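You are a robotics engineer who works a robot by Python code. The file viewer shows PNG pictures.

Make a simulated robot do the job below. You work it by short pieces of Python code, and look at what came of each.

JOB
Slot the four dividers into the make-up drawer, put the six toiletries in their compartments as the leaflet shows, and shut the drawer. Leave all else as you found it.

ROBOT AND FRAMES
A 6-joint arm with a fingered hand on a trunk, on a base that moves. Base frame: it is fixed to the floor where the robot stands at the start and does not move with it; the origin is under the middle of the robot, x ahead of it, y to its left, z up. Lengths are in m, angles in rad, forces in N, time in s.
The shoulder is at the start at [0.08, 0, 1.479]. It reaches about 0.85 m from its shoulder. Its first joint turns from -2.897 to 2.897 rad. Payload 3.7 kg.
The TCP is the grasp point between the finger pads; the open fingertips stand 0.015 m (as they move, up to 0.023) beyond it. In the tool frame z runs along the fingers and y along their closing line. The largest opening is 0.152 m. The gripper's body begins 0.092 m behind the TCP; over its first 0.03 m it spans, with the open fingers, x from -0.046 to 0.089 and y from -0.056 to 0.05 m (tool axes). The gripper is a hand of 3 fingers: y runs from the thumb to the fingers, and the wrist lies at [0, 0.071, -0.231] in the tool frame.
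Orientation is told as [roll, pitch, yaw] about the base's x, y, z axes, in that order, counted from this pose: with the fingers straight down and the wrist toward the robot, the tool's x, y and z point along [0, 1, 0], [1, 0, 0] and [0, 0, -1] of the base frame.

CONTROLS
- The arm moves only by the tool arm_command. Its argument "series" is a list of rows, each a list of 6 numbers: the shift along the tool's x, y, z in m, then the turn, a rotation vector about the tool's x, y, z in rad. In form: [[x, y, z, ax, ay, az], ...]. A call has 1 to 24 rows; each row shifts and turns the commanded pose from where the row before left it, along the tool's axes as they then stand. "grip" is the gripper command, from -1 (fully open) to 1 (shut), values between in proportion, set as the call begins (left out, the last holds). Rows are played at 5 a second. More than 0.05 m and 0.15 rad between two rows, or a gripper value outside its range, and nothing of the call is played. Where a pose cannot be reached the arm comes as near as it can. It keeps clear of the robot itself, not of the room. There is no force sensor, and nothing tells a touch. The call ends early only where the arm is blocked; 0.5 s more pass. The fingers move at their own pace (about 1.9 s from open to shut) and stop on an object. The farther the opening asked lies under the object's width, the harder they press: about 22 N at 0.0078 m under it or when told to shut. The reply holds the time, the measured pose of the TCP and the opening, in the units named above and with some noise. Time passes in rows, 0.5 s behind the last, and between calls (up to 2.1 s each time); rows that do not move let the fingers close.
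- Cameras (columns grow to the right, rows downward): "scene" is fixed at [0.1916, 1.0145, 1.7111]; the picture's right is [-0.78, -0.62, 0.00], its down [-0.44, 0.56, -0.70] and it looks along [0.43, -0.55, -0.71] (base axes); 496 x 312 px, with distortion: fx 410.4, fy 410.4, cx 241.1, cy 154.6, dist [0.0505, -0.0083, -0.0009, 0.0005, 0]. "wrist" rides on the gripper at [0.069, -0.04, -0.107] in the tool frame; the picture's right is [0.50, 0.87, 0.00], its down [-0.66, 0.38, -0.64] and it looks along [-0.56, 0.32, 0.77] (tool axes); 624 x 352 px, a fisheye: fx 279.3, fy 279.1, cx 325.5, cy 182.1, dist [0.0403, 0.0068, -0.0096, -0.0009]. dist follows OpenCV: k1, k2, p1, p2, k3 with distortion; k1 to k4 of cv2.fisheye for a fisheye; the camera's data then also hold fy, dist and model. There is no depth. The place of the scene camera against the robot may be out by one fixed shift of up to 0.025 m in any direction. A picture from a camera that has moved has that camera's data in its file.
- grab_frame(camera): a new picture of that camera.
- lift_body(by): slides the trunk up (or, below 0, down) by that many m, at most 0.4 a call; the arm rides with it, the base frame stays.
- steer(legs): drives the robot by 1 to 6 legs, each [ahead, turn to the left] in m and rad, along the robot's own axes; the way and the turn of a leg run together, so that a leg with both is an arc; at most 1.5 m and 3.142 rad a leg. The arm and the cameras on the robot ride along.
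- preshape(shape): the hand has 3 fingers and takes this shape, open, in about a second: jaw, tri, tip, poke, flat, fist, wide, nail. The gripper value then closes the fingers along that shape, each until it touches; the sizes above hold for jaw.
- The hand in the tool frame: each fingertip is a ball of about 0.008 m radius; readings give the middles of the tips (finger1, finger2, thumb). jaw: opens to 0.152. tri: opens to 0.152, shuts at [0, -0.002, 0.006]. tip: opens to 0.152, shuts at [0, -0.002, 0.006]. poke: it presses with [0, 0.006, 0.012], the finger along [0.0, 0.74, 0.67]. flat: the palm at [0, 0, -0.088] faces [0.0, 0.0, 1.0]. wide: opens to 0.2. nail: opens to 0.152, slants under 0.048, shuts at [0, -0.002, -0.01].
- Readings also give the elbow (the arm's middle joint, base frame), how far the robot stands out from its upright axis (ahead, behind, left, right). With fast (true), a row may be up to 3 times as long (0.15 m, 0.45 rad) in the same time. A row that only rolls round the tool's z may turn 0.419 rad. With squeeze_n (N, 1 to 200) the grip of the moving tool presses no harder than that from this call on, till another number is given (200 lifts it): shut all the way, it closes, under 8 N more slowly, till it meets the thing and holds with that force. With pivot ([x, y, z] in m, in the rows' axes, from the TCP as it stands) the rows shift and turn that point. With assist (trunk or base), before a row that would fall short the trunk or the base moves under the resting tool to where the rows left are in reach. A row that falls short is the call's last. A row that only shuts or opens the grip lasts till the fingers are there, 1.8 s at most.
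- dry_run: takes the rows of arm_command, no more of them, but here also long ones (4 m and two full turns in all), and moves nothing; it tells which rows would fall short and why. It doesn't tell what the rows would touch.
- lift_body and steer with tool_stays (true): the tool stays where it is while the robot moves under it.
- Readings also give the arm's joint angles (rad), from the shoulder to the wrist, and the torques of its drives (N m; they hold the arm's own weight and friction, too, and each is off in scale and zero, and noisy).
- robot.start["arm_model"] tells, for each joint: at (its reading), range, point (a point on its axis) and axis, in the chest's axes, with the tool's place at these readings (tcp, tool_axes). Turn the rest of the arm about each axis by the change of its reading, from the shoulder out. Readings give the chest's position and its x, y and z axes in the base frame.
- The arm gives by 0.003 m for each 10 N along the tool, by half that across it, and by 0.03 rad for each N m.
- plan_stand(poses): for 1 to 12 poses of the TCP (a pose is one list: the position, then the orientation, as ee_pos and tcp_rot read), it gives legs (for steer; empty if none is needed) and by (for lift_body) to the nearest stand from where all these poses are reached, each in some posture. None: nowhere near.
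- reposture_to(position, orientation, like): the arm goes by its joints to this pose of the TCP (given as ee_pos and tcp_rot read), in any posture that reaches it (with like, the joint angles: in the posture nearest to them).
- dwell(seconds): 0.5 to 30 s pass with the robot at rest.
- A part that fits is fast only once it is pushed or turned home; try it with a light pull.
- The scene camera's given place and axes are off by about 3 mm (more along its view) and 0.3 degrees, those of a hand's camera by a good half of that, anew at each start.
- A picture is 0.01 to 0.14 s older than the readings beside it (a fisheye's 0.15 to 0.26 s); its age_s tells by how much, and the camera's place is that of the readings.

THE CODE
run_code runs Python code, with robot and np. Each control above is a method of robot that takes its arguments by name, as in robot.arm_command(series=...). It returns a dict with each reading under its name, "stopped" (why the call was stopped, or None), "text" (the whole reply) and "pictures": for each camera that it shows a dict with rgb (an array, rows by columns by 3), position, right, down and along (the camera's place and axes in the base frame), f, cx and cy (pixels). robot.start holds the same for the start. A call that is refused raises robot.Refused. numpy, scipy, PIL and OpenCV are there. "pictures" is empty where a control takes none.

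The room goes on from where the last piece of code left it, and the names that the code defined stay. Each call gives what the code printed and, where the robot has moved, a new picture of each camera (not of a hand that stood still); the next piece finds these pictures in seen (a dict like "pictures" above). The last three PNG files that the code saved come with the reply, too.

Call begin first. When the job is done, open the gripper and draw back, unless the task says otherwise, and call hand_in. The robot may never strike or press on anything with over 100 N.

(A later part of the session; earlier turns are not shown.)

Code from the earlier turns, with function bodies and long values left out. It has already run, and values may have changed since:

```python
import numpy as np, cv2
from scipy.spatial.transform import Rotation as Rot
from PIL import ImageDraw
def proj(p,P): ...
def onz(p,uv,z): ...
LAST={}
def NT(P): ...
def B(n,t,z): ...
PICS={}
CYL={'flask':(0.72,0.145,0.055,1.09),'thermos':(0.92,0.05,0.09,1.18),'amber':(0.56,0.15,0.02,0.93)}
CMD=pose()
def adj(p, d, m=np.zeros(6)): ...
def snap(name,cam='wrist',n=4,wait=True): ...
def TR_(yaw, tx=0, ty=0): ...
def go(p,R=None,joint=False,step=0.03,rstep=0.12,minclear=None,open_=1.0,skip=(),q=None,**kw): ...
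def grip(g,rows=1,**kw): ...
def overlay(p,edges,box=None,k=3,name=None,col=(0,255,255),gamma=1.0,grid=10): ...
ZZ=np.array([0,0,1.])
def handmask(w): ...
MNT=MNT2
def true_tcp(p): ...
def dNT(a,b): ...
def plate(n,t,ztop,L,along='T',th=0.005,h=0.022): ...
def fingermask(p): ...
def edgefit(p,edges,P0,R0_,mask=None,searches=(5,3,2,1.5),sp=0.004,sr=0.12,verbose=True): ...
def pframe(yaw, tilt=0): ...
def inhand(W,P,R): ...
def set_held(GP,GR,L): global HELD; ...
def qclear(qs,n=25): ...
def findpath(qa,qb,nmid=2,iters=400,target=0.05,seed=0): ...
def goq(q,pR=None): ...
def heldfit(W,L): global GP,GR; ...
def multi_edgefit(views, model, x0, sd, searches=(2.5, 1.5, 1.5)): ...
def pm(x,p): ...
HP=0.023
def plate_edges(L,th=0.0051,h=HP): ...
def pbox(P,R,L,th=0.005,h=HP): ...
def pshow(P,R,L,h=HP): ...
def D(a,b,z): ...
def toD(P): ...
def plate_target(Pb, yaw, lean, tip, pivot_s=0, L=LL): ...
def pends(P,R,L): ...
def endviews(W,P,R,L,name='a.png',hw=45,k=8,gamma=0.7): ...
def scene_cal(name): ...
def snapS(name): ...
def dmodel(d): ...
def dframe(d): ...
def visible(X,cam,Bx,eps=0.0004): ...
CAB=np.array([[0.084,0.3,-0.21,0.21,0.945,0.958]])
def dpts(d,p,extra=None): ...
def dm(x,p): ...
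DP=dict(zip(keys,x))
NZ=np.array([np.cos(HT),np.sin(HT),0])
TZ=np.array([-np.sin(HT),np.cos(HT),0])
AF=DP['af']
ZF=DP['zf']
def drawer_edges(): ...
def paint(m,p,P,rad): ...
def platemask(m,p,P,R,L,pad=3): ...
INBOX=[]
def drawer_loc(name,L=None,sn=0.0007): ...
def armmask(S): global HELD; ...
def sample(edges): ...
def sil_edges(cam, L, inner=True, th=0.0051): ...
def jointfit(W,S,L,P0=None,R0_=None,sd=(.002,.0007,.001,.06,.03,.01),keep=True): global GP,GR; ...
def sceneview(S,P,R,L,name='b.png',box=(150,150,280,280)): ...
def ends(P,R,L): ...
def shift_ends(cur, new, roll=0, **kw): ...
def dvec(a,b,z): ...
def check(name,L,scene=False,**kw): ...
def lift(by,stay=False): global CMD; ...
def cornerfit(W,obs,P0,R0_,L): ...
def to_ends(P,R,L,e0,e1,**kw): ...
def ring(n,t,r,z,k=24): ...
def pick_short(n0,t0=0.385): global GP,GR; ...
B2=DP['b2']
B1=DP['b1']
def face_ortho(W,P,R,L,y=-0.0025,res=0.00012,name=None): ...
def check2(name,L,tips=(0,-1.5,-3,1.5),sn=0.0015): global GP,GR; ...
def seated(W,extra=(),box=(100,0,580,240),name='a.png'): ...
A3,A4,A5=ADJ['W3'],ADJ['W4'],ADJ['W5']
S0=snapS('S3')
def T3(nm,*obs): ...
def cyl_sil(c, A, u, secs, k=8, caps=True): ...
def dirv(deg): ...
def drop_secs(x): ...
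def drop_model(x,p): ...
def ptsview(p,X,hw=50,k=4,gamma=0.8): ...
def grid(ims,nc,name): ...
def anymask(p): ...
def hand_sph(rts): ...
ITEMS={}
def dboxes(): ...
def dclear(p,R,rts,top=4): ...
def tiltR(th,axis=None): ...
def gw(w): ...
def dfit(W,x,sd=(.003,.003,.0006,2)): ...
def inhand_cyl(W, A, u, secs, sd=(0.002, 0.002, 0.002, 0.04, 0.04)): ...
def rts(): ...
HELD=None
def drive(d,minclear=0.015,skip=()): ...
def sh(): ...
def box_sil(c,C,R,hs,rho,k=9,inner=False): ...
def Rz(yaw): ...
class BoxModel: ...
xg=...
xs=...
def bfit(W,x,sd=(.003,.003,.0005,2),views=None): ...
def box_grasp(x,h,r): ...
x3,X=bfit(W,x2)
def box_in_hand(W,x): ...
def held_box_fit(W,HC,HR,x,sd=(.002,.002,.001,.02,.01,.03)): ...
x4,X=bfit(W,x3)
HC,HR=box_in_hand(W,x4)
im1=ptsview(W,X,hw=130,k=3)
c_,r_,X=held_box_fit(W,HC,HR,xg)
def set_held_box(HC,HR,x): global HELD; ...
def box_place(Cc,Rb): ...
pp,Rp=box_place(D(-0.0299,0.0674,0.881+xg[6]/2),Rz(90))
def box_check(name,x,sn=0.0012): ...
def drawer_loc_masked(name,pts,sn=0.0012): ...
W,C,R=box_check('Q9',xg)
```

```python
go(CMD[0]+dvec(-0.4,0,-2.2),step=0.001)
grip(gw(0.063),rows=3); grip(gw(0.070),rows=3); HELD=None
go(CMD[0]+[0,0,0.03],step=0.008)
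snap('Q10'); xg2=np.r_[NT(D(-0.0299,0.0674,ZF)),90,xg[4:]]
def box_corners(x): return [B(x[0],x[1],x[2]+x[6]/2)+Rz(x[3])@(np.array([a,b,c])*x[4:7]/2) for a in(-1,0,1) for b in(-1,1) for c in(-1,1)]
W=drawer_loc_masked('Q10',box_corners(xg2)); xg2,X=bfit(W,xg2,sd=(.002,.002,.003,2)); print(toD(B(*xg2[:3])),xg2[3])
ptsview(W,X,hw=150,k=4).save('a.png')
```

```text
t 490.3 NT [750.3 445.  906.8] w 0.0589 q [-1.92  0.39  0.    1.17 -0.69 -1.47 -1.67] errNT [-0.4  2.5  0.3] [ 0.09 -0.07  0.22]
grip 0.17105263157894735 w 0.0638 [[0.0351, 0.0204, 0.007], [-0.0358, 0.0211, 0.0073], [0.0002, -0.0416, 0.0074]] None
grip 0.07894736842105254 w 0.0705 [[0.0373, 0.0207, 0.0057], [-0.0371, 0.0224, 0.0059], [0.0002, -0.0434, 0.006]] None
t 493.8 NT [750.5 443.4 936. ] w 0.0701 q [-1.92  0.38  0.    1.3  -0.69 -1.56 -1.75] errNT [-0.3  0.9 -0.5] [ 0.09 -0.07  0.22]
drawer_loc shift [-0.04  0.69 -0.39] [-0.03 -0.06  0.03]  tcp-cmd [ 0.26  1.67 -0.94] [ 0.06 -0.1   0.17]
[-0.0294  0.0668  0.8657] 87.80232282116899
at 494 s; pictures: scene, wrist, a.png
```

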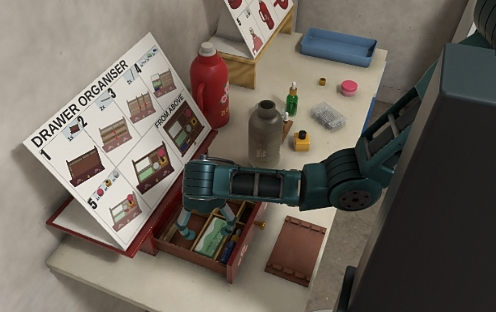

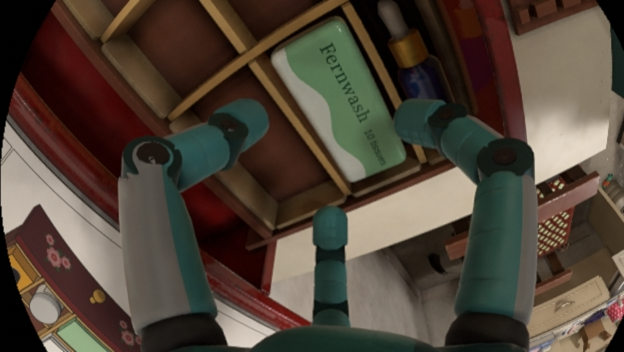

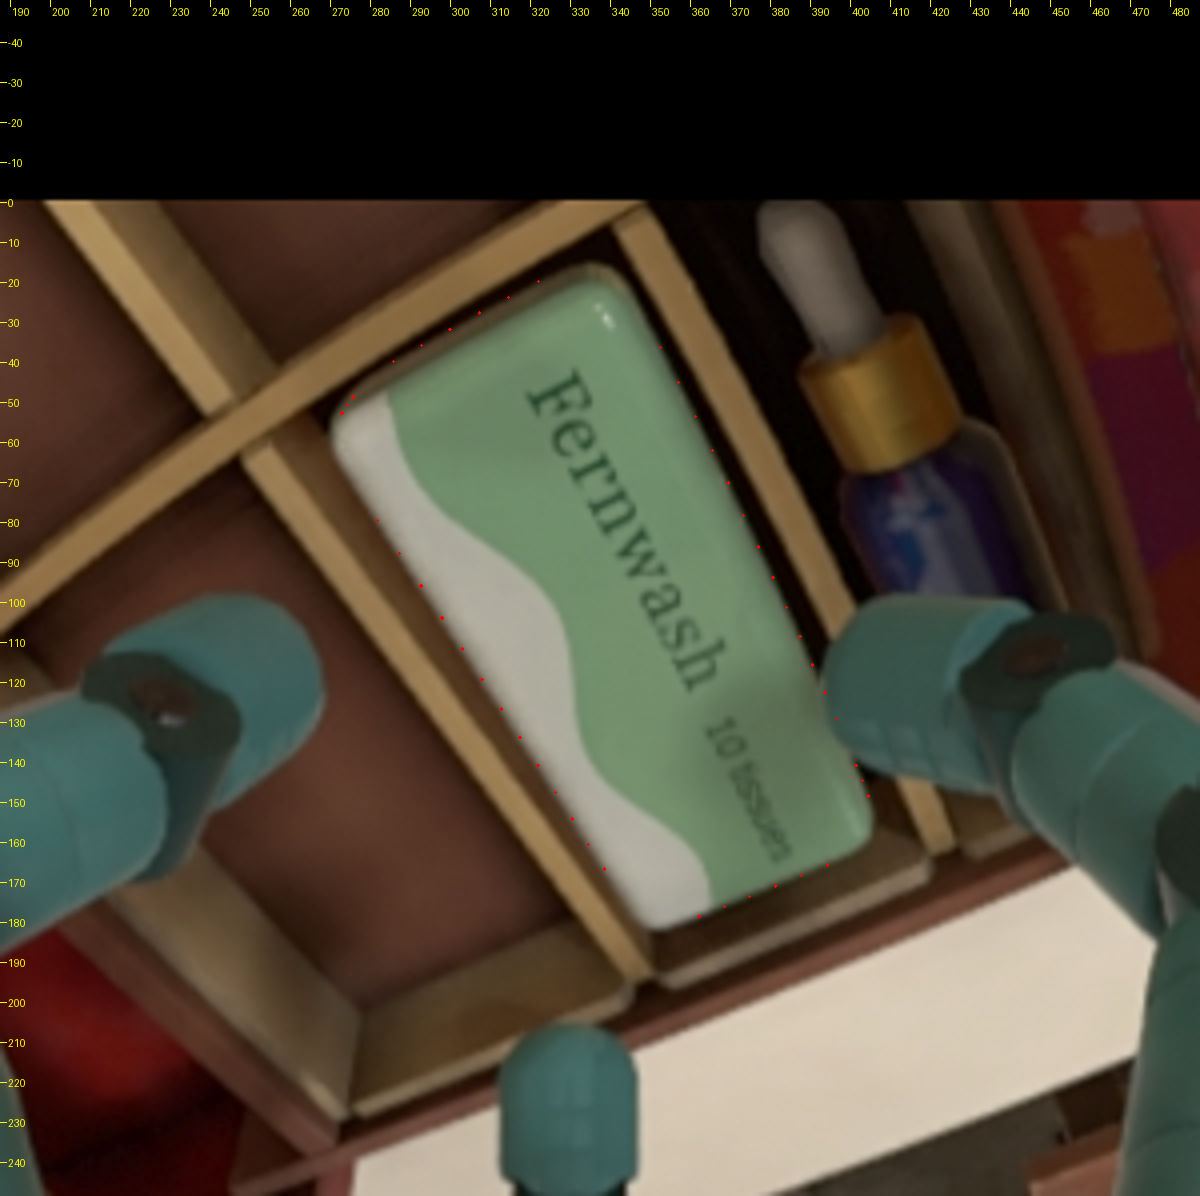

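```python
ITEMS['green']=np.array([-0.054,-0.006,0.014,0.12,ZF,0.8945])
for z in (0,0.15,0.3,0.45):
    print(z,'O0',np.round(NT(onz(PICS['O0'],(38,58),z)),2),np.round(NT(onz(PICS['O0'],(52,98),z)),2),'S',np.round(NT(onz(S0,(362.5,139),z)),2),np.round(NT(onz(S0,(375,97),z)),2))
grid([overlay(PICS['O0'],[],(0,20,120,140),4,gamma=0.7),overlay(PICS['O1'],[],(0,20,120,140),4,gamma=0.7),overlay(S0,[],(320,60,440,180),4,gamma=0.7)],3,'a.png')
# swab placing study
for h in (0.026,):
  for th in (6,8,10,12,14):
    x=xs.copy(); x[:4]=[0,0,0,90]; p,R=box_grasp(x,h,0.047); HCs,HRs=R.T@(B(0,0,x[6]/2)-p),R.T@Rz(90)
    Rb=tiltR(-th)@Rz(90)
    for zf in (0.876,0.879):
        # front-bottom edge placed so that the front face clears L1 by 3 mm
        af=0.0023+0.003+(0.889-zf)*np.tan(np.radians(th)); Cc=D(af,0.0674,zf)-Rb@[0,x[5]/2,-x[6]/2]
        Rt=Rb@HRs.T; p=Cc-Rt@HCs
        print(th,zf,'back-bottom',np.round(toD(Cc+Rb@[0,-x[5]/2,-x[6]/2])*1000,1),dclear(p,Rt,[0.049,0.041,0.041],3),dclear(p,Rt,0.051,2))
```

```text
0 O0 [ 0.49 -1.06  0.  ] [ 0.72 -1.06  0.  ] S [ 0.48 -1.05  0.  ] [ 0.48 -1.49  0.  ]
0.15 O0 [ 0.48 -0.85  0.15] [ 0.68 -0.85  0.15] S [ 0.48 -0.87  0.15] [ 0.48 -1.28  0.15]
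0.3 O0 [ 0.47 -0.64  0.3 ] [ 0.63 -0.64  0.3 ] S [ 0.48 -0.7   0.3 ] [ 0.48 -1.07  0.3 ]
0.45 O0 [ 0.46 -0.43  0.45] [ 0.59 -0.43  0.45] S [ 0.48 -0.53  0.45] [ 0.48 -0.86  0.45]
6 0.876 back-bottom [ 64.   67.4 882. ] [(-3.7, 'green', 'f0.0.0.0'), (2.3, 'drawer14', 'f2.0.0.0'), (2.4, 'L1', 'f0.0.0.0')] [(-3.9, 'green', 'f0.0.0.0'), (0.6, 'cab', 'f2.1.0.8')]
6 0.879 back-bottom [ 63.7  67.4 885. ] [(-0.7, 'green', 'f0.0.0.0'), (3.5, 'cab', 'f2.1.0.8'), (5.0, 'drawer14', 'f2.0.0.0')] [(-0.9, 'green', 'f0.0.0.0'), (1.1, 'cab', 'f2.1.0.7')]
8 0.876 back-bottom [ 64.2  67.4 884. ] [(-4.2, 'green', 'f0.0.0.0'), (2.1, 'L1', 'f0.0.0.0'), (4.4, 'drawer14', 'f2.0.0.0')] [(-4.5, 'green', 'f0.0.0.0'), (2.7, 'L1', 'f0.0.0.0')]
8 0.879 back-bottom [ 63.8  67.4 887. ] [(-1.2, 'green', 'f0.0.0.0'), (5.1, 'L1', 'f0.0.0.0'), (6.2, 'cab', 'f2.1.0.7')] [(-1.5, 'green', 'f0.0.0.0'), (3.9, 'cab', 'f2.1.0.7')]
10 0.876 back-bottom [ 64.4  67.4 886. ] [(-4.7, 'green', 'f0.0.0.0'), (1.8, 'L1', 'f0.0.0.0'), (6.5, 'drawer14', 'f2.0.0.0')] [(-5.1, 'green', 'f0.0.0.0'), (2.4, 'L1', 'f0.0.0.0')]
10 0.879 back-bottom [ 63.9  67.4 889. ] [(-1.7, 'green', 'f0.0.0.0'), (4.8, 'L1', 'f0.0.0.0'), (8.8, 'cab', 'f2.1.0.7')] [(-2.1, 'green', 'f0.0.0.0'), (5.3, 'L1', 'f0.0.0.0')]
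12 0.876 back-bottom [ 64.5  67.4 888. ] [(-5.2, 'green', 'f0.0.0.0'), (1.5, 'L1', 'f0.0.0.0'), (8.6, 'drawer14', 'f2.0.0.0')] [(-5.7, 'green', 'f0.0.0.0'), (2.1, 'L1', 'f0.0.0.0')]
12 0.879 back-bottom [ 63.8  67.4 891. ] [(-2.2, 'green', 'f0.0.0.0'), (4.5, 'L1', 'f0.0.0.0'), (11.4, 'cab', 'f2.1.0.5')] [(-2.7, 'green', 'f0.0.0.0'), (5.0, 'L1', 'f0.0.0.0')]
14 0.876 back-bottom [ 64.5  67.4 890. ] [(-5.8, 'green', 'f0.0.0.0'), (1.1, 'L1', 'f0.0.0.0'), (10.7, 'drawer14', 'f2.0.0.0')] [(-6.3, 'green', 'f0.0.0.0'), (1.7, 'L1', 'f0.0.0.0')]
14 0.879 back-bottom [ 63.7  67.4 893. ] [(-2.8, 'green', 'f0.0.0.0'), (4.1, 'L1', 'f0.0.0.0'), (13.6, 'drawer14', 'f2.0.0.0')] [(-3.3, 'green', 'f0.0.0.0'), (4.6, 'L1', 'f0.0.0.0')]
at 494 s; pictures: a.png
```

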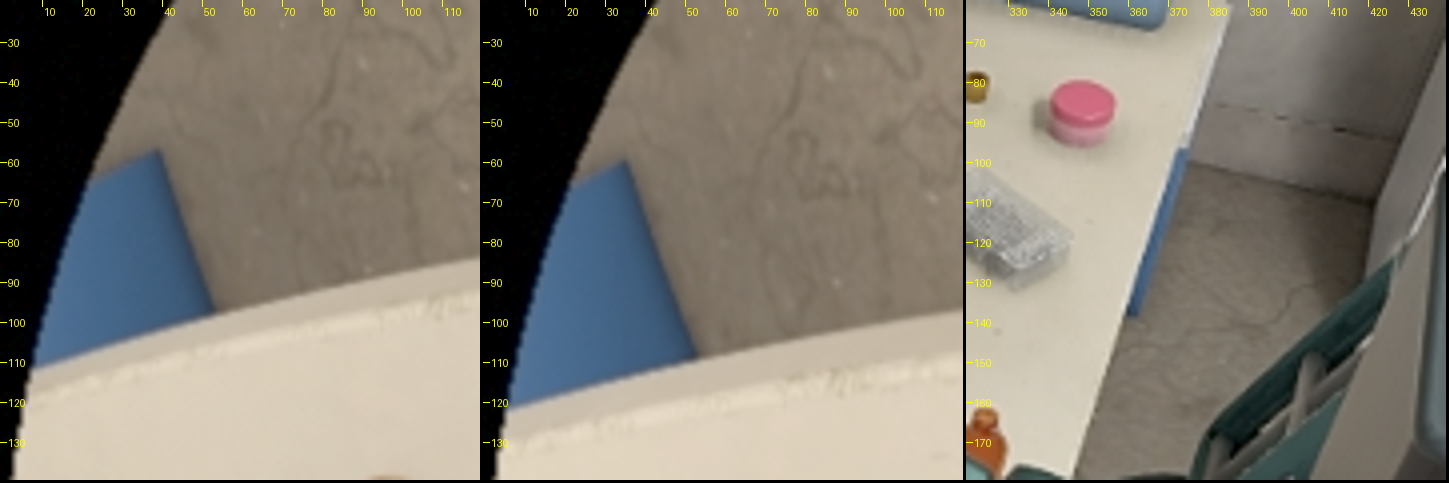

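```python
def to_carry(z=1.015):
    go(B(0.58,min(sh()[1]-0.02,0.33),z),TR_(122),minclear=0.012)
    go(B(0.545,sh()[1]-0.15,z),TR_(105),minclear=0.012)
go(CMD[0]+[0,0,0.06],step=0.03)
to_carry()
drive(0.58)
grip(gw(0.10))
go(B(0.56,-0.30,1.015),TR_(130),minclear=0.015); snap('R0')
go(B(0.58,-0.17,1.0),TR_(165),minclear=0.015); snap('R1')
p,R=box_grasp(xs,0.026,0.047)
go(p+[0,0,0.06],R,minclear=0.008,skip=('swab',)); snap('R2')
vs=[(p_,anymask(p_)) for p_ in (PICS['R0'],PICS['R1'],PICS['R2'],PICS['Q0'],A4,S0)]
m=BoxModel(); xs2=multi_edgefit(vs,m,xs,[.002,.002,.0007,1,.002,.002,.002,.001],searches=(3,2,1.5)); print(np.round(xs2,4))
grid([ptsview(p_,m(xs2,p_)[0],hw=hw,k=260/hw) for (p_,_),hw in zip(vs,(55,75,110,65,50,25))],3,'a.png')
```

```text
t 495.1 NT [749.6 444.7 997.6] w 0.0701 q [-1.92  0.4   0.    1.5  -0.7  -1.74 -1.89] errNT [-1.1  2.2  1.1] [ 0.04 -0.22  0.22]
t 497.1 NT [ 580.6  329.9 1014.3] w 0.0701 q [-1.72 -0.14  0.    2.28 -0.65 -1.78 -2.22] errNT [ 0.6 -0.1 -0.7] [ 0.16 -0.03  0.23]
t 498.6 NT [ 547.6  202.6 1015.4] w 0.0701 q [-1.17 -0.15  0.    2.29 -0.54 -1.66 -2.39] errNT [ 2.5 -0.2  0.4] [ 0.18 -0.25  0.16]
drive clearance ('amber', 0.049)
base NT [ 0.331 -0.151] head(table) deg -88.9 chest [ 0.3301 -0.1484  1.4777] tcp [ 0.5579 -0.3767  1.0154]
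[-1.18 -0.16  0.    2.29 -0.55 -1.66 -2.39]
grip -0.3157894736842106 w 0.0979 [[0.0494, 0.0287, 0.0061], [-0.0498, 0.0289, 0.0063], [0.0, -0.0577, 0.0058]] None
t 504.6 NT [ 560.6 -299.6 1014.2] w 0.0983 q [-1.46 -0.27  0.    2.39 -0.48 -1.58 -2.49] errNT [ 0.6  0.3 -0.8] [-0.39  0.2   0.14]
t 506.7 NT [ 578.  -169.4  999. ] w 0.0983 q [-1.96 -0.26  0.    2.32 -0.42 -1.49 -2.56] errNT [-2.   0.6 -1. ] [-0.26  0.13  0.21]
t 508.4 NT [ 603.7 -106.6  938.5] w 0.0983 q [-2.1  -0.18  0.    2.01 -0.39 -1.26 -2.53] errNT [ 0.1  0.4 -1.3] [-0.27  0.3   0.  ]
[  0.5974  -0.1166   0.8471 147.5135   0.1057   0.0574   0.0353   0.0016]
at 509 s; pictures: scene, wrist, a.png
```

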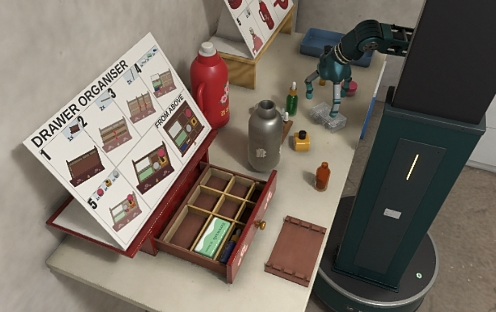

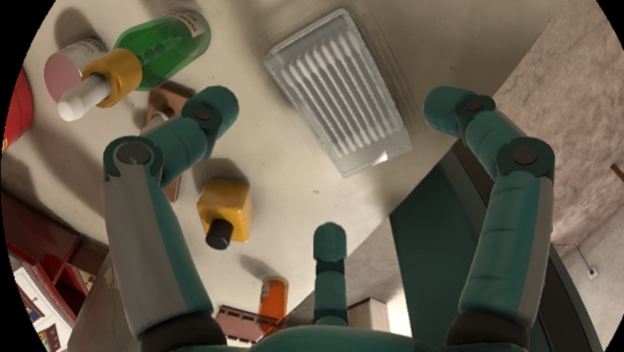

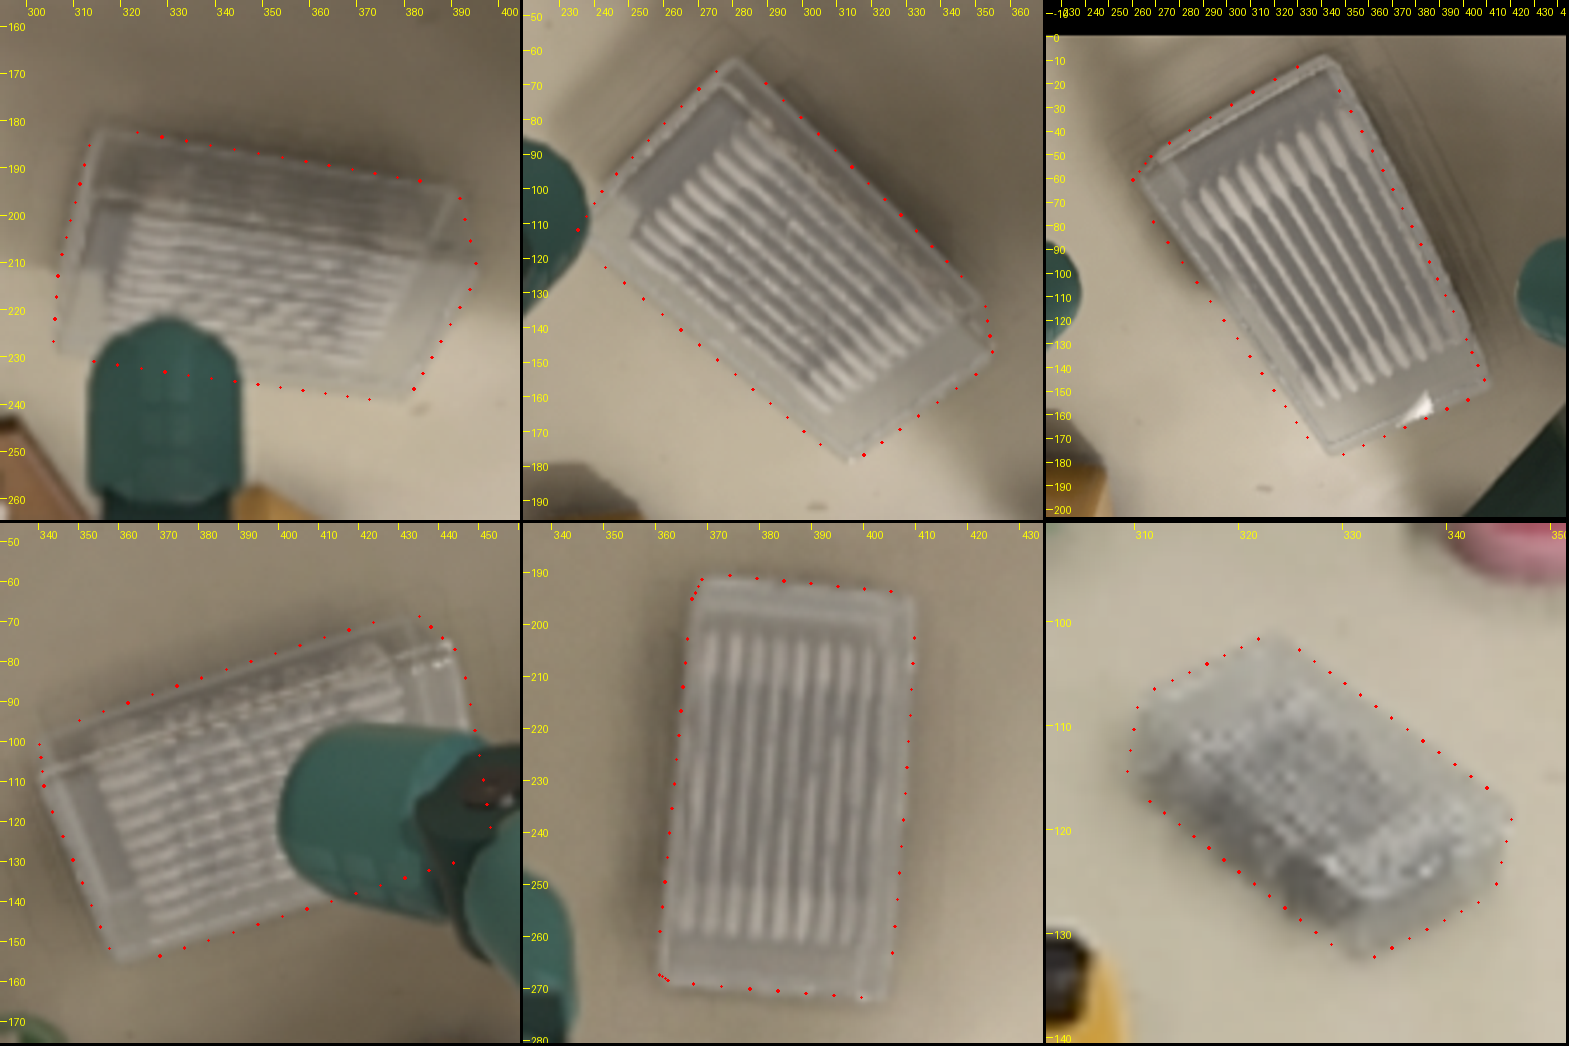

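```python
xs=xs2.copy(); xs[2]=0.848; xs[6]=0.034
p,R=box_grasp(xs,0.027,0.047)
go(p+[0,0,0.03],R,step=0.015,minclear=0.005,skip=('swab',))
W=snap('R3'); x2,X=bfit(W,xs); print(np.round(x2[:4],4),dNT(true_tcp(W),CMD))
off=true_tcp(W)[0]-CMD[0]; p,R=box_grasp(x2,0.027,0.047); p[2]=0.881
go(p-off*[1,1,0.5],R,step=0.008,minclear=0.003,skip=('swab',))
W=snap('R4'); x3,X=bfit(W,x2); print(np.round(x3[:4],4),dNT(true_tcp(W),CMD))
tp,tR=true_tcp(W); print('box centre rel. tcp (along, across, z)',Rz(x3[3]).T@(B(x3[0],x3[1],x3[2])-tp)*1000)
ptsview(W,X,hw=150,k=3.5).save('a.png')
```

```text
t 509.7 NT [ 603.  -107.4  910.7] w 0.0983 q [-2.1  -0.18  0.    1.91 -0.41 -1.16 -2.48] errNT [-0.8 -0.7 -0.3] [-0.17  0.18 -0.1 ]
[  0.5973  -0.117    0.8482 147.2187] (array([ 1.31,  0.21, -0.64]), array([-0.08,  0.31, -0.11]))
t 511.3 NT [ 602.7 -108.6  882. ] w 0.0983 q [-2.11 -0.18  0.    1.8  -0.43 -1.06 -2.43] errNT [ 0.3 -1.3  0.7] [-0.17  0.18  0.31]
[  0.5947  -0.1179   0.8482 147.0931] (array([-0.26,  0.44,  0.55]), array([-0.05,  0.29,  0.17]))
box centre rel. tcp (along, across, z) [  0.1835  13.2606 -33.6804]
at 512 s; pictures: scene, wrist, a.png
```

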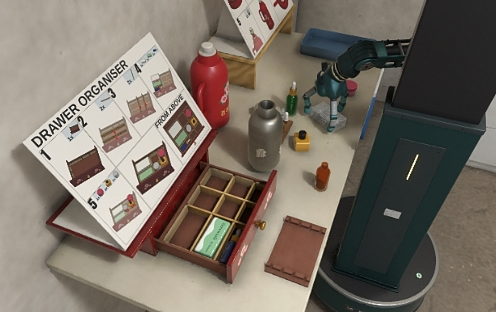

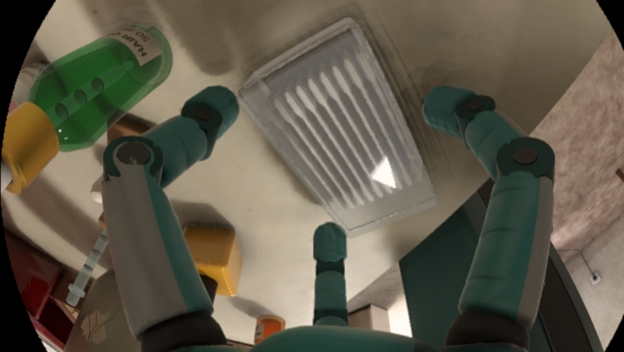

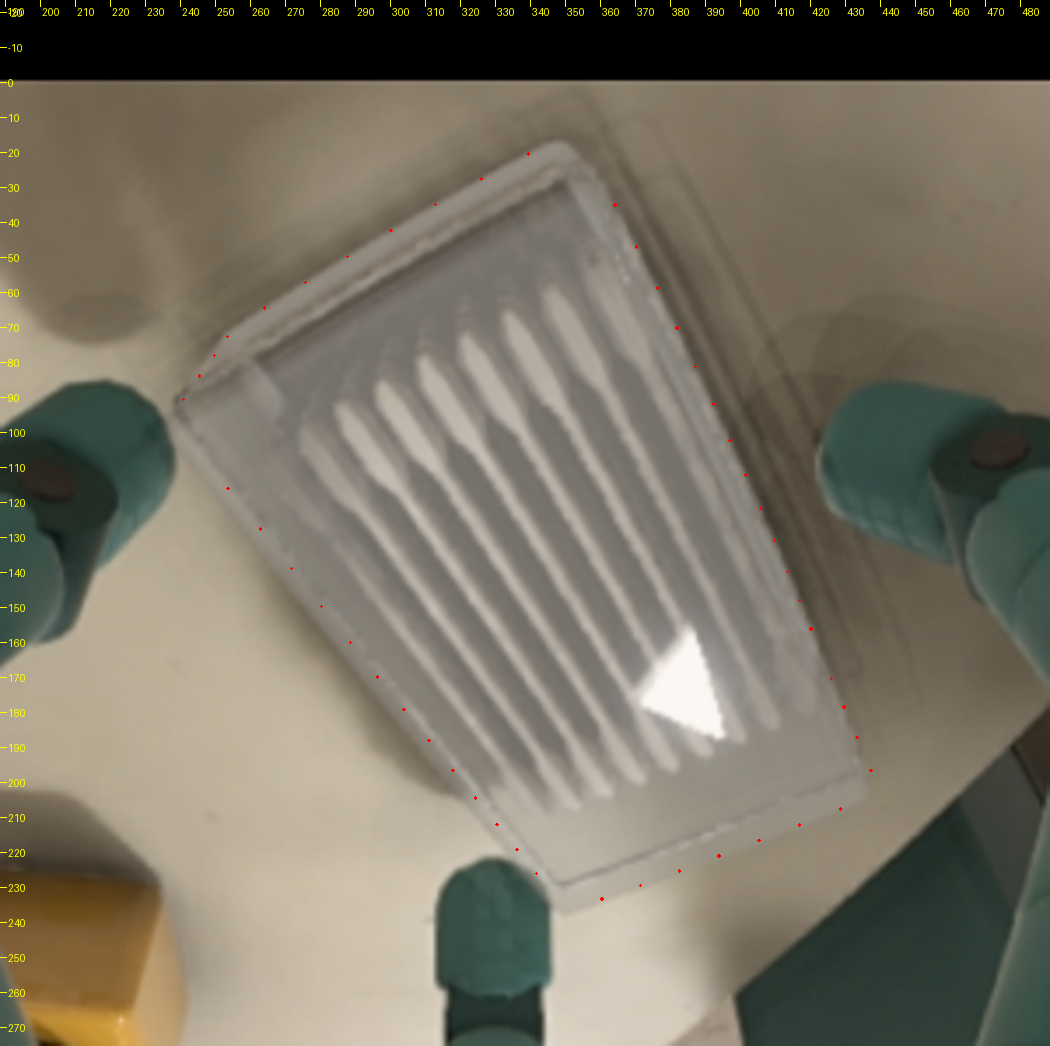

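```python
grip(gw(0.083),rows=3,squeeze_n=12)
grip(gw(0.070),rows=5)
W=snap('R5'); x4,X=bfit(W,x3); print(np.round(x4[:4],4),dNT(true_tcp(W),CMD)); HC,HR=box_in_hand(W,x4); im1=ptsview(W,X,hw=130,k=3)
go(CMD[0]+[0,0,0.012],step=0.003)
W=snap('R6'); c_,r_,X=held_box_fit(W,HC,HR,xs); print(HC,LAST['fingertips'],LAST['gripper_width'])
grid([im1,ptsview(W,X,hw=130,k=3)],2,'a.png')
```

```text
grip -0.09210526315789491 w 0.0827 [[0.0435, 0.0245, 0.0055], [-0.0429, 0.0259, 0.0061], [0.0006, -0.0488, 0.0062]] None
grip 0.07894736842105254 w 0.0725 [[0.0435, 0.0245, 0.0055], [-0.0344, 0.02, 0.0046], [-0.0003, -0.042, 0.0041]] None
[  0.5933  -0.1187   0.8491 148.558 ] (array([-0.31,  0.4 ,  0.54]), array([-0.08,  0.31,  0.17]))
t 516.2 NT [ 602.5 -108.2  893. ] w 0.0727 q [-2.11 -0.18  0.    1.84 -0.42 -1.1  -2.45] errNT [ 0.2 -0.9 -0.3] [-0.17  0.18  0.2 ]
  in-hand change [ 0.02 -0.09  0.9 ] [-1.89  0.92 -0.44]
[0.0122 0.0081 0.0158] [[0.0435, 0.0245, 0.0055], [-0.0342, 0.0198, 0.0049], [-0.0003, -0.042, 0.0041]] 0.0727
at 517 s; pictures: scene, wrist, a.png
```

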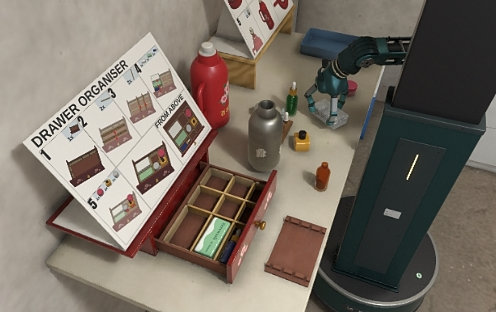

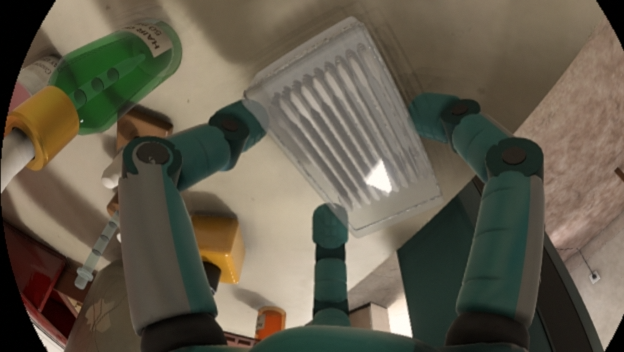

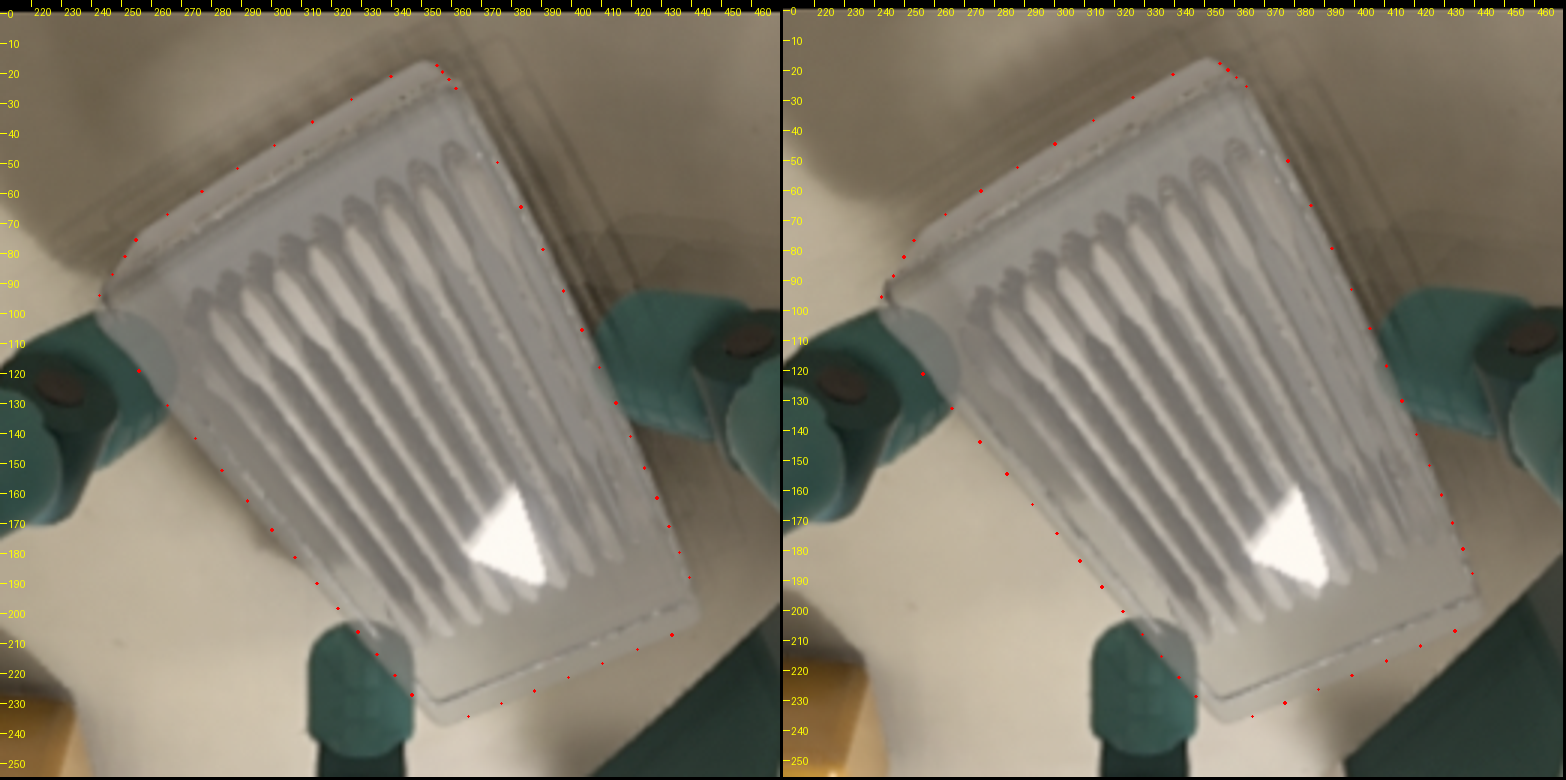

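```python
CYL.pop('swab'); set_held_box(HC,HR,xs)
go(B(0.595,-0.112,0.95),step=0.02)
go(B(0.57,-0.17,1.015),TR_(165),minclear=0.012)
go(B(0.555,-0.29,1.02),TR_(130),minclear=0.012)
go(B(0.55,sh()[1]-0.15,1.02),TR_(105),minclear=0.012)
W=snap('R7'); held_box_fit(W,HC,HR,xs)
drive(-0.60)
th=8; Rb=tiltR(-th)@Rz(90); zf=0.881; af=0.0023+0.0035+(0.889-zf)*np.tan(np.radians(th)); Cc=D(af,0.0674,zf)-Rb@[0,xs[5]/2,-xs[6]/2]
pp,Rp=box_place(Cc,Rb)
for dz,da in ((0.1,-0.03),(0.07,-0.018),(0.04,-0.008),(0.025,-0.003),(0.012,0),(0,0)): print(dz,da,dclear(pp+[0,0,dz]+NZ*da,Rp,rts()))
go(B(0.58,0.33,1.02),TR_(118),minclear=0.015)
go(pp+[0,0,0.085]-NZ*0.05,TR_(120),minclear=0.01)
go(pp+[0,0,0.06]-NZ*0.02,Rp,step=0.02,minclear=0.01)
go(pp+[0,0,0.03]-NZ*0.005,Rp,step=0.015)
W,C,R=box_check('R8',xs)
```

```text
t 517.7 NT [ 593.9 -113.5  950.3] w 0.0727 q [-2.1  -0.2   0.    2.08 -0.39 -1.3  -2.54] errNT [-1.  -1.5  0.3] [-0.17  0.18  0.2 ]
t 519.1 NT [ 568.9 -170.8 1013.3] w 0.0727 q [-1.97 -0.27  0.    2.38 -0.42 -1.54 -2.56] errNT [-1.1 -0.8 -1.7] [ 0.1  -0.09 -0.13]
t 520.7 NT [ 554.9 -291.1 1019.5] w 0.0727 q [-1.51 -0.29  0.    2.42 -0.5  -1.61 -2.46] errNT [-0.  -1.1 -0.5] [-0.09 -0.15 -0.26]
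t 522.1 NT [ 549.7 -379.  1019.7] w 0.0727 q [-1.16 -0.16  0.    2.32 -0.54 -1.67 -2.41] errNT [-0.3  0.1 -0.3] [-0.06  0.23  0.04]
  in-hand change [-0.16  0.39  0.95] [-0.35  0.08 -0.05]
drive clearance ('amber', 0.032)
base NT [0.314 0.452] head(table) deg -88.7 chest [0.3182 0.4479 1.4766] tcp [0.5382 0.2192 1.0203]
[-1.16 -0.16  0.    2.32 -0.55 -1.67 -2.42]
0.1 -0.03 [(66.2, 'cab', 'f2.0.0.0'), (72.9, 'leaflet', 'f1.0.0.0'), (85.4, 'panel', 'f0.0.0.0'), (102.0, 'green', 'f0.0.0.0')]
0.07 -0.018 [(36.0, 'cab', 'f2.0.0.0'), (47.5, 'leaflet', 'f1.0.0.0'), (72.0, 'green', 'f0.0.0.0'), (77.2, 'panel', 'f0.0.0.0')]
0.04 -0.008 [(14.2, 'cab', 'f1.0.0.0'), (23.8, 'leaflet', 'f1.0.0.0'), (42.0, 'green', 'f0.0.0.0'), (48.5, 'L1', 'f0.0.0.0')]
0.025 -0.003 [(9.0, 'cab', 'f1.0.0.7'), (12.0, 'leaflet', 'f1.0.0.0'), (27.0, 'green', 'f0.0.0.0'), (32.9, 'L1', 'f0.0.0.0')]
0.012 0 [(5.1, 'cab', 'f1.1.0.2'), (8.3, 'leaflet', 'f1.0.0.5'), (14.0, 'green', 'f0.0.0.0'), (19.6, 'L1', 'f0.0.0.0')]
0 0 [(2.0, 'green', 'f0.0.0.0'), (3.2, 'cab', 'f1.1.0.7'), (7.7, 'L1', 'f0.0.0.0'), (8.6, 'drawer14', 'f2.0.0.0')]
t 528.0 NT [ 579.4  329.8 1019.3] w 0.072 q [-1.65 -0.13  0.    2.29 -0.66 -1.8  -2.22] errNT [-0.6 -0.2 -0.7] [ 0.06 -0.23 -0.07]
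t 530.1 NT [ 761.9  441.6 1006.8] w 0.0718 q [-1.86  0.42  0.    1.49 -0.69 -1.71 -1.94] errNT [-1.6 -0.8  2.4] [-0.13 -0.01 -0.06]
t 531.0 NT [792.6 442.7 979.2] w 0.0718 q [-1.86  0.41  0.    1.39 -0.72 -1.53 -1.78] errNT [-0.9  0.5 -0.2] [0.01 0.19 0.27]
t 532.0 NT [806.5 440.9 948.8] w 0.0718 q [-1.85  0.45  0.    1.21 -0.73 -1.41 -1.7 ] errNT [-2.  -1.2 -0.6] [0.01 0.19 0.15]
drawer_loc shift [-0.24 -1.41  1.34] [-0.01  0.   -0.03]  tcp-cmd [-1.57 -1.3  -0.01] [0.12 0.15 0.19]
  in-hand change [-0.36  0.14  1.27] [-1.28  0.47 -0.3 ]
  bottom corners [[0.6, 118.5, 911.5], [57.2, 118.4, 920.6], [56.9, 12.7, 921.1], [0.3, 12.8, 912.0]]
   [(12.4, 'cab', 'f1.0.0.3'), (17.4, 'leaflet', 'f1.0.0.0'), (32.1, 'green', 'f0.0.0.0'), (38.6, 'L1', 'f0.0.0.0')]
at 532 s; pictures: scene, wrist, a.png
```

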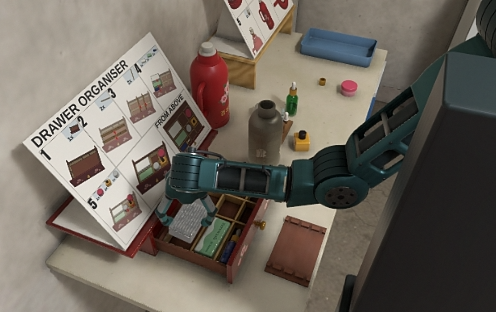

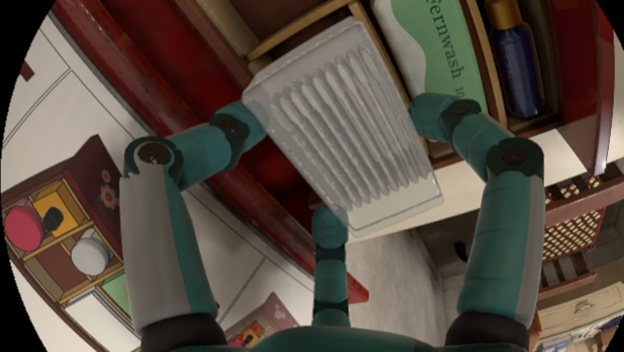

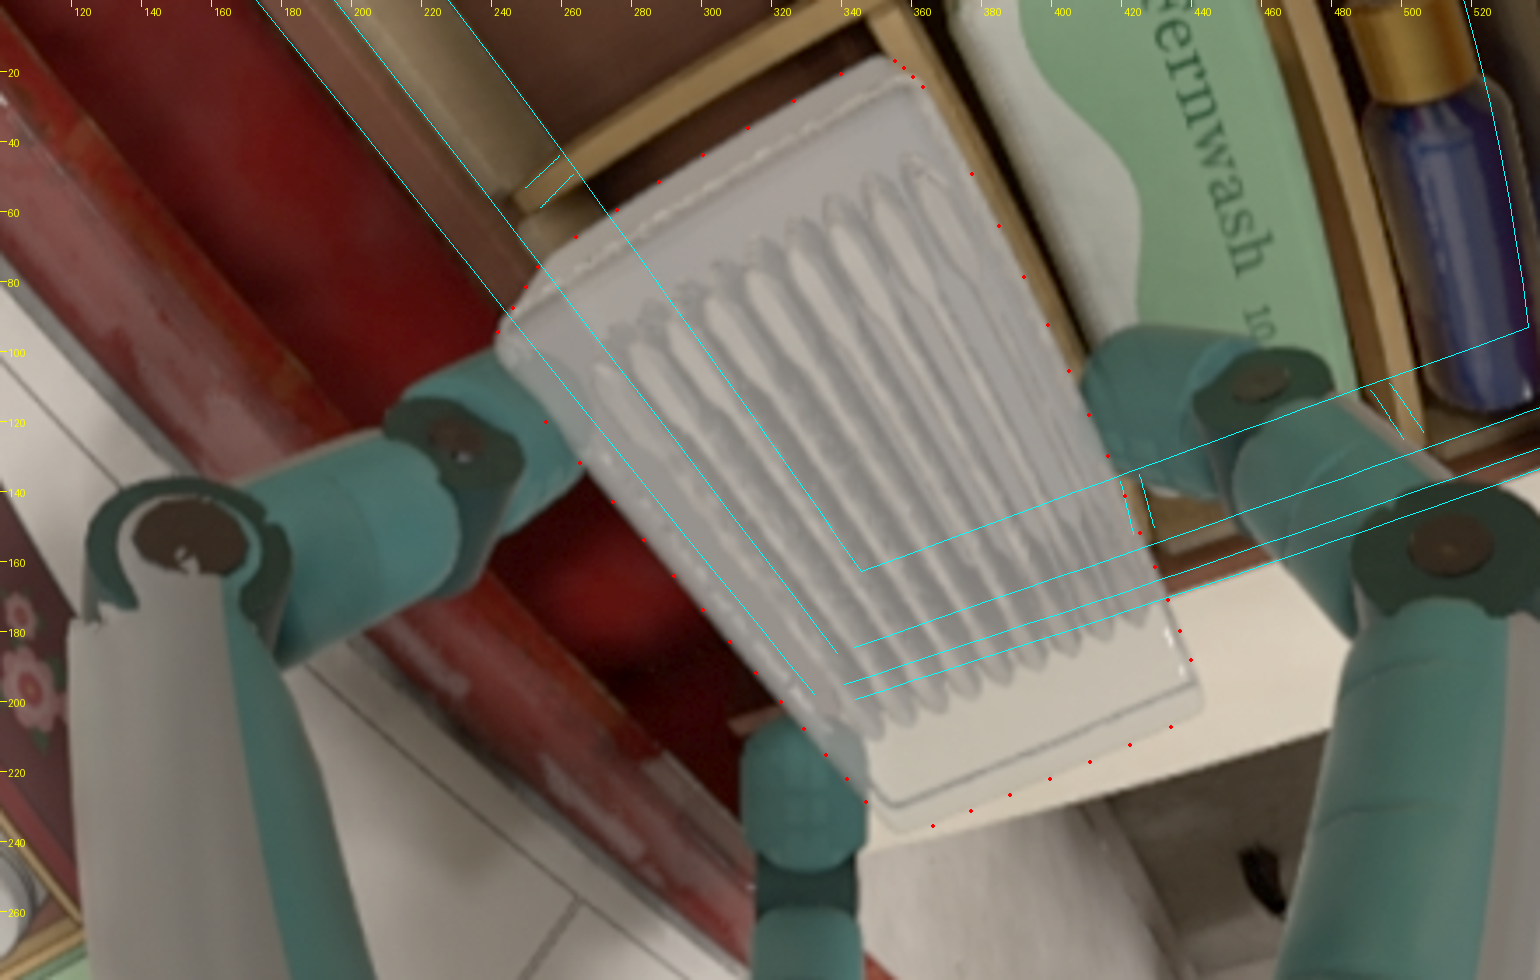

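```python
off=true_tcp(W)[0]-CMD[0]
th=10; Rb=tiltR(-th)@Rz(90); zf=0.881; af=0.0023+0.003+(0.889-zf)*np.tan(np.radians(th)); Cc=D(af,0.0674+0.0004,zf)-Rb@[0,xs[5]/2,-xs[6]/2]
pp,Rp=box_place(Cc,Rb); print(dclear(pp,Rp,rts()),dclear(pp,Rp,0.051))
go(pp-off+[0,0,0.014],Rp,step=0.006)
W,C,R=box_check('R9',xs); print(LAST['joint torques'],LAST['fingertips'])
```

```text
[(1.5, 'green', 'f0.0.0.0'), (6.1, 'cab', 'f1.1.0.5'), (7.5, 'L1', 'f0.0.0.0'), (10.5, 'leaflet', 'f1.1.0.0')] [(1.3, 'green', 'f0.0.0.0'), (3.2, 'cab', 'f1.1.0.3'), (7.6, 'L1', 'f0.0.0.0'), (7.9, 'leaflet', 'f1.1.0.0')]
t 533.5 NT [811.5 443.1 935.1] w 0.0718 q [-1.86  0.44  0.    1.16 -0.75 -1.34 -1.62] errNT [-2.1 -0.7  0.3] [ 0.25 -0.15  0.14]
drawer_loc shift [-0.7  -0.99  0.34] [ 0.    0.04 -0.1 ]  tcp-cmd [-0.28 -1.23  0.01] [ 0.31 -0.07  0.12]
  in-hand change [-0.35  0.2   1.49] [-1.66  0.7  -0.38]
  bottom corners [[8.6, 120.5, 895.4], [64.7, 120.2, 907.1], [64.0, 14.5, 907.6], [7.9, 14.8, 896.0]]
   [(6.4, 'cab', 'f1.0.0.5'), (8.9, 'leaflet', 'f1.0.0.3'), (15.5, 'green', 'f0.0.0.0'), (21.1, 'L1', 'f0.0.0.0')]
[0.22, 12.06, 0.74, 4.58, -0.75, 0.18, 0.01] [[0.0435, 0.0245, 0.0055], [-0.0352, 0.0195, 0.0048], [-0.0004, -0.0419, 0.0057]]
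at 534 s; pictures: scene, wrist, a.png
```

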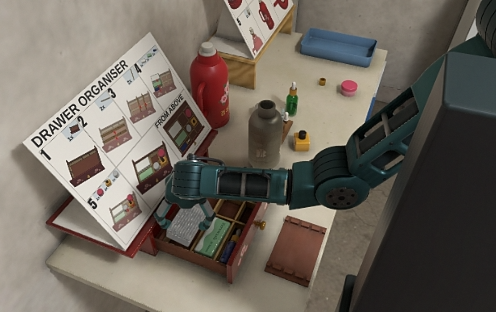

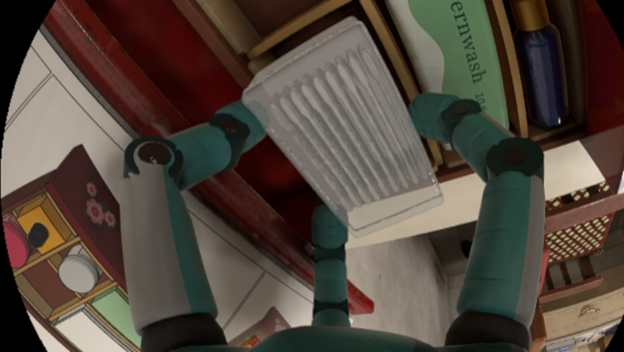

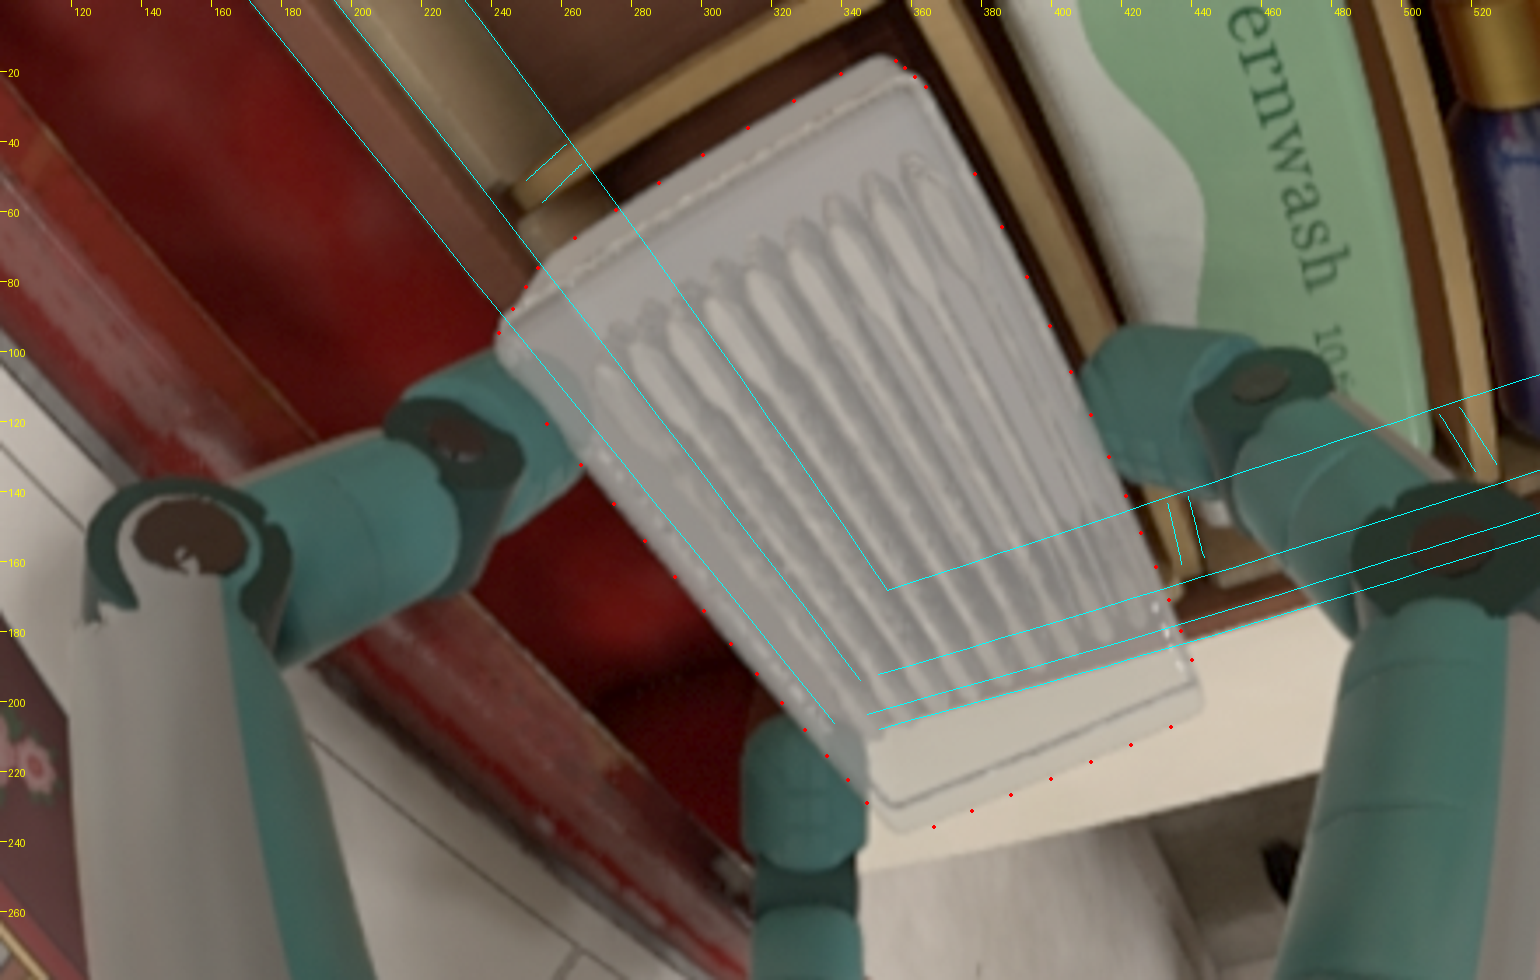

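```python
go(CMD[0]+dvec(-1.2,0,-14),step=0.003)
W,C,R=box_check('R10',xs); print(LAST['joint torques'],LAST['fingertips'])
```

```text
t 535.3 NT [812.1 441.7 920.6] w 0.0718 q [-1.85  0.45  0.    1.09 -0.76 -1.3  -1.58] errNT [-0.2 -2.1 -0.2] [ 0.27 -0.08  0.19]
drawer_loc shift [-0.99 -0.89 -0.52] [-0.   -0.01 -0.07]  tcp-cmd [ 0.13 -1.76  0.34] [ 0.34 -0.14  0.13]
  in-hand change [-0.41  0.23  1.29] [-1.13  0.43 -0.32]
  bottom corners [[7.5, 120.0, 882.0], [63.8, 119.7, 893.2], [63.3, 14.0, 893.2], [7.0, 14.3, 882.0]]
   [(1.8, 'green', 'f0.0.0.0'), (5.8, 'cab', 'f1.1.0.5'), (7.6, 'L1', 'f0.0.0.0'), (10.6, 'leaflet', 'f1.1.0.0')]
[0.2, 11.93, 0.84, 5.23, -0.73, 0.21, 0.06] [[0.0435, 0.0245, 0.0055], [-0.0352, 0.0195, 0.0048], [-0.0004, -0.0419, 0.0057]]
at 536 s; pictures: scene, wrist, a.png
```

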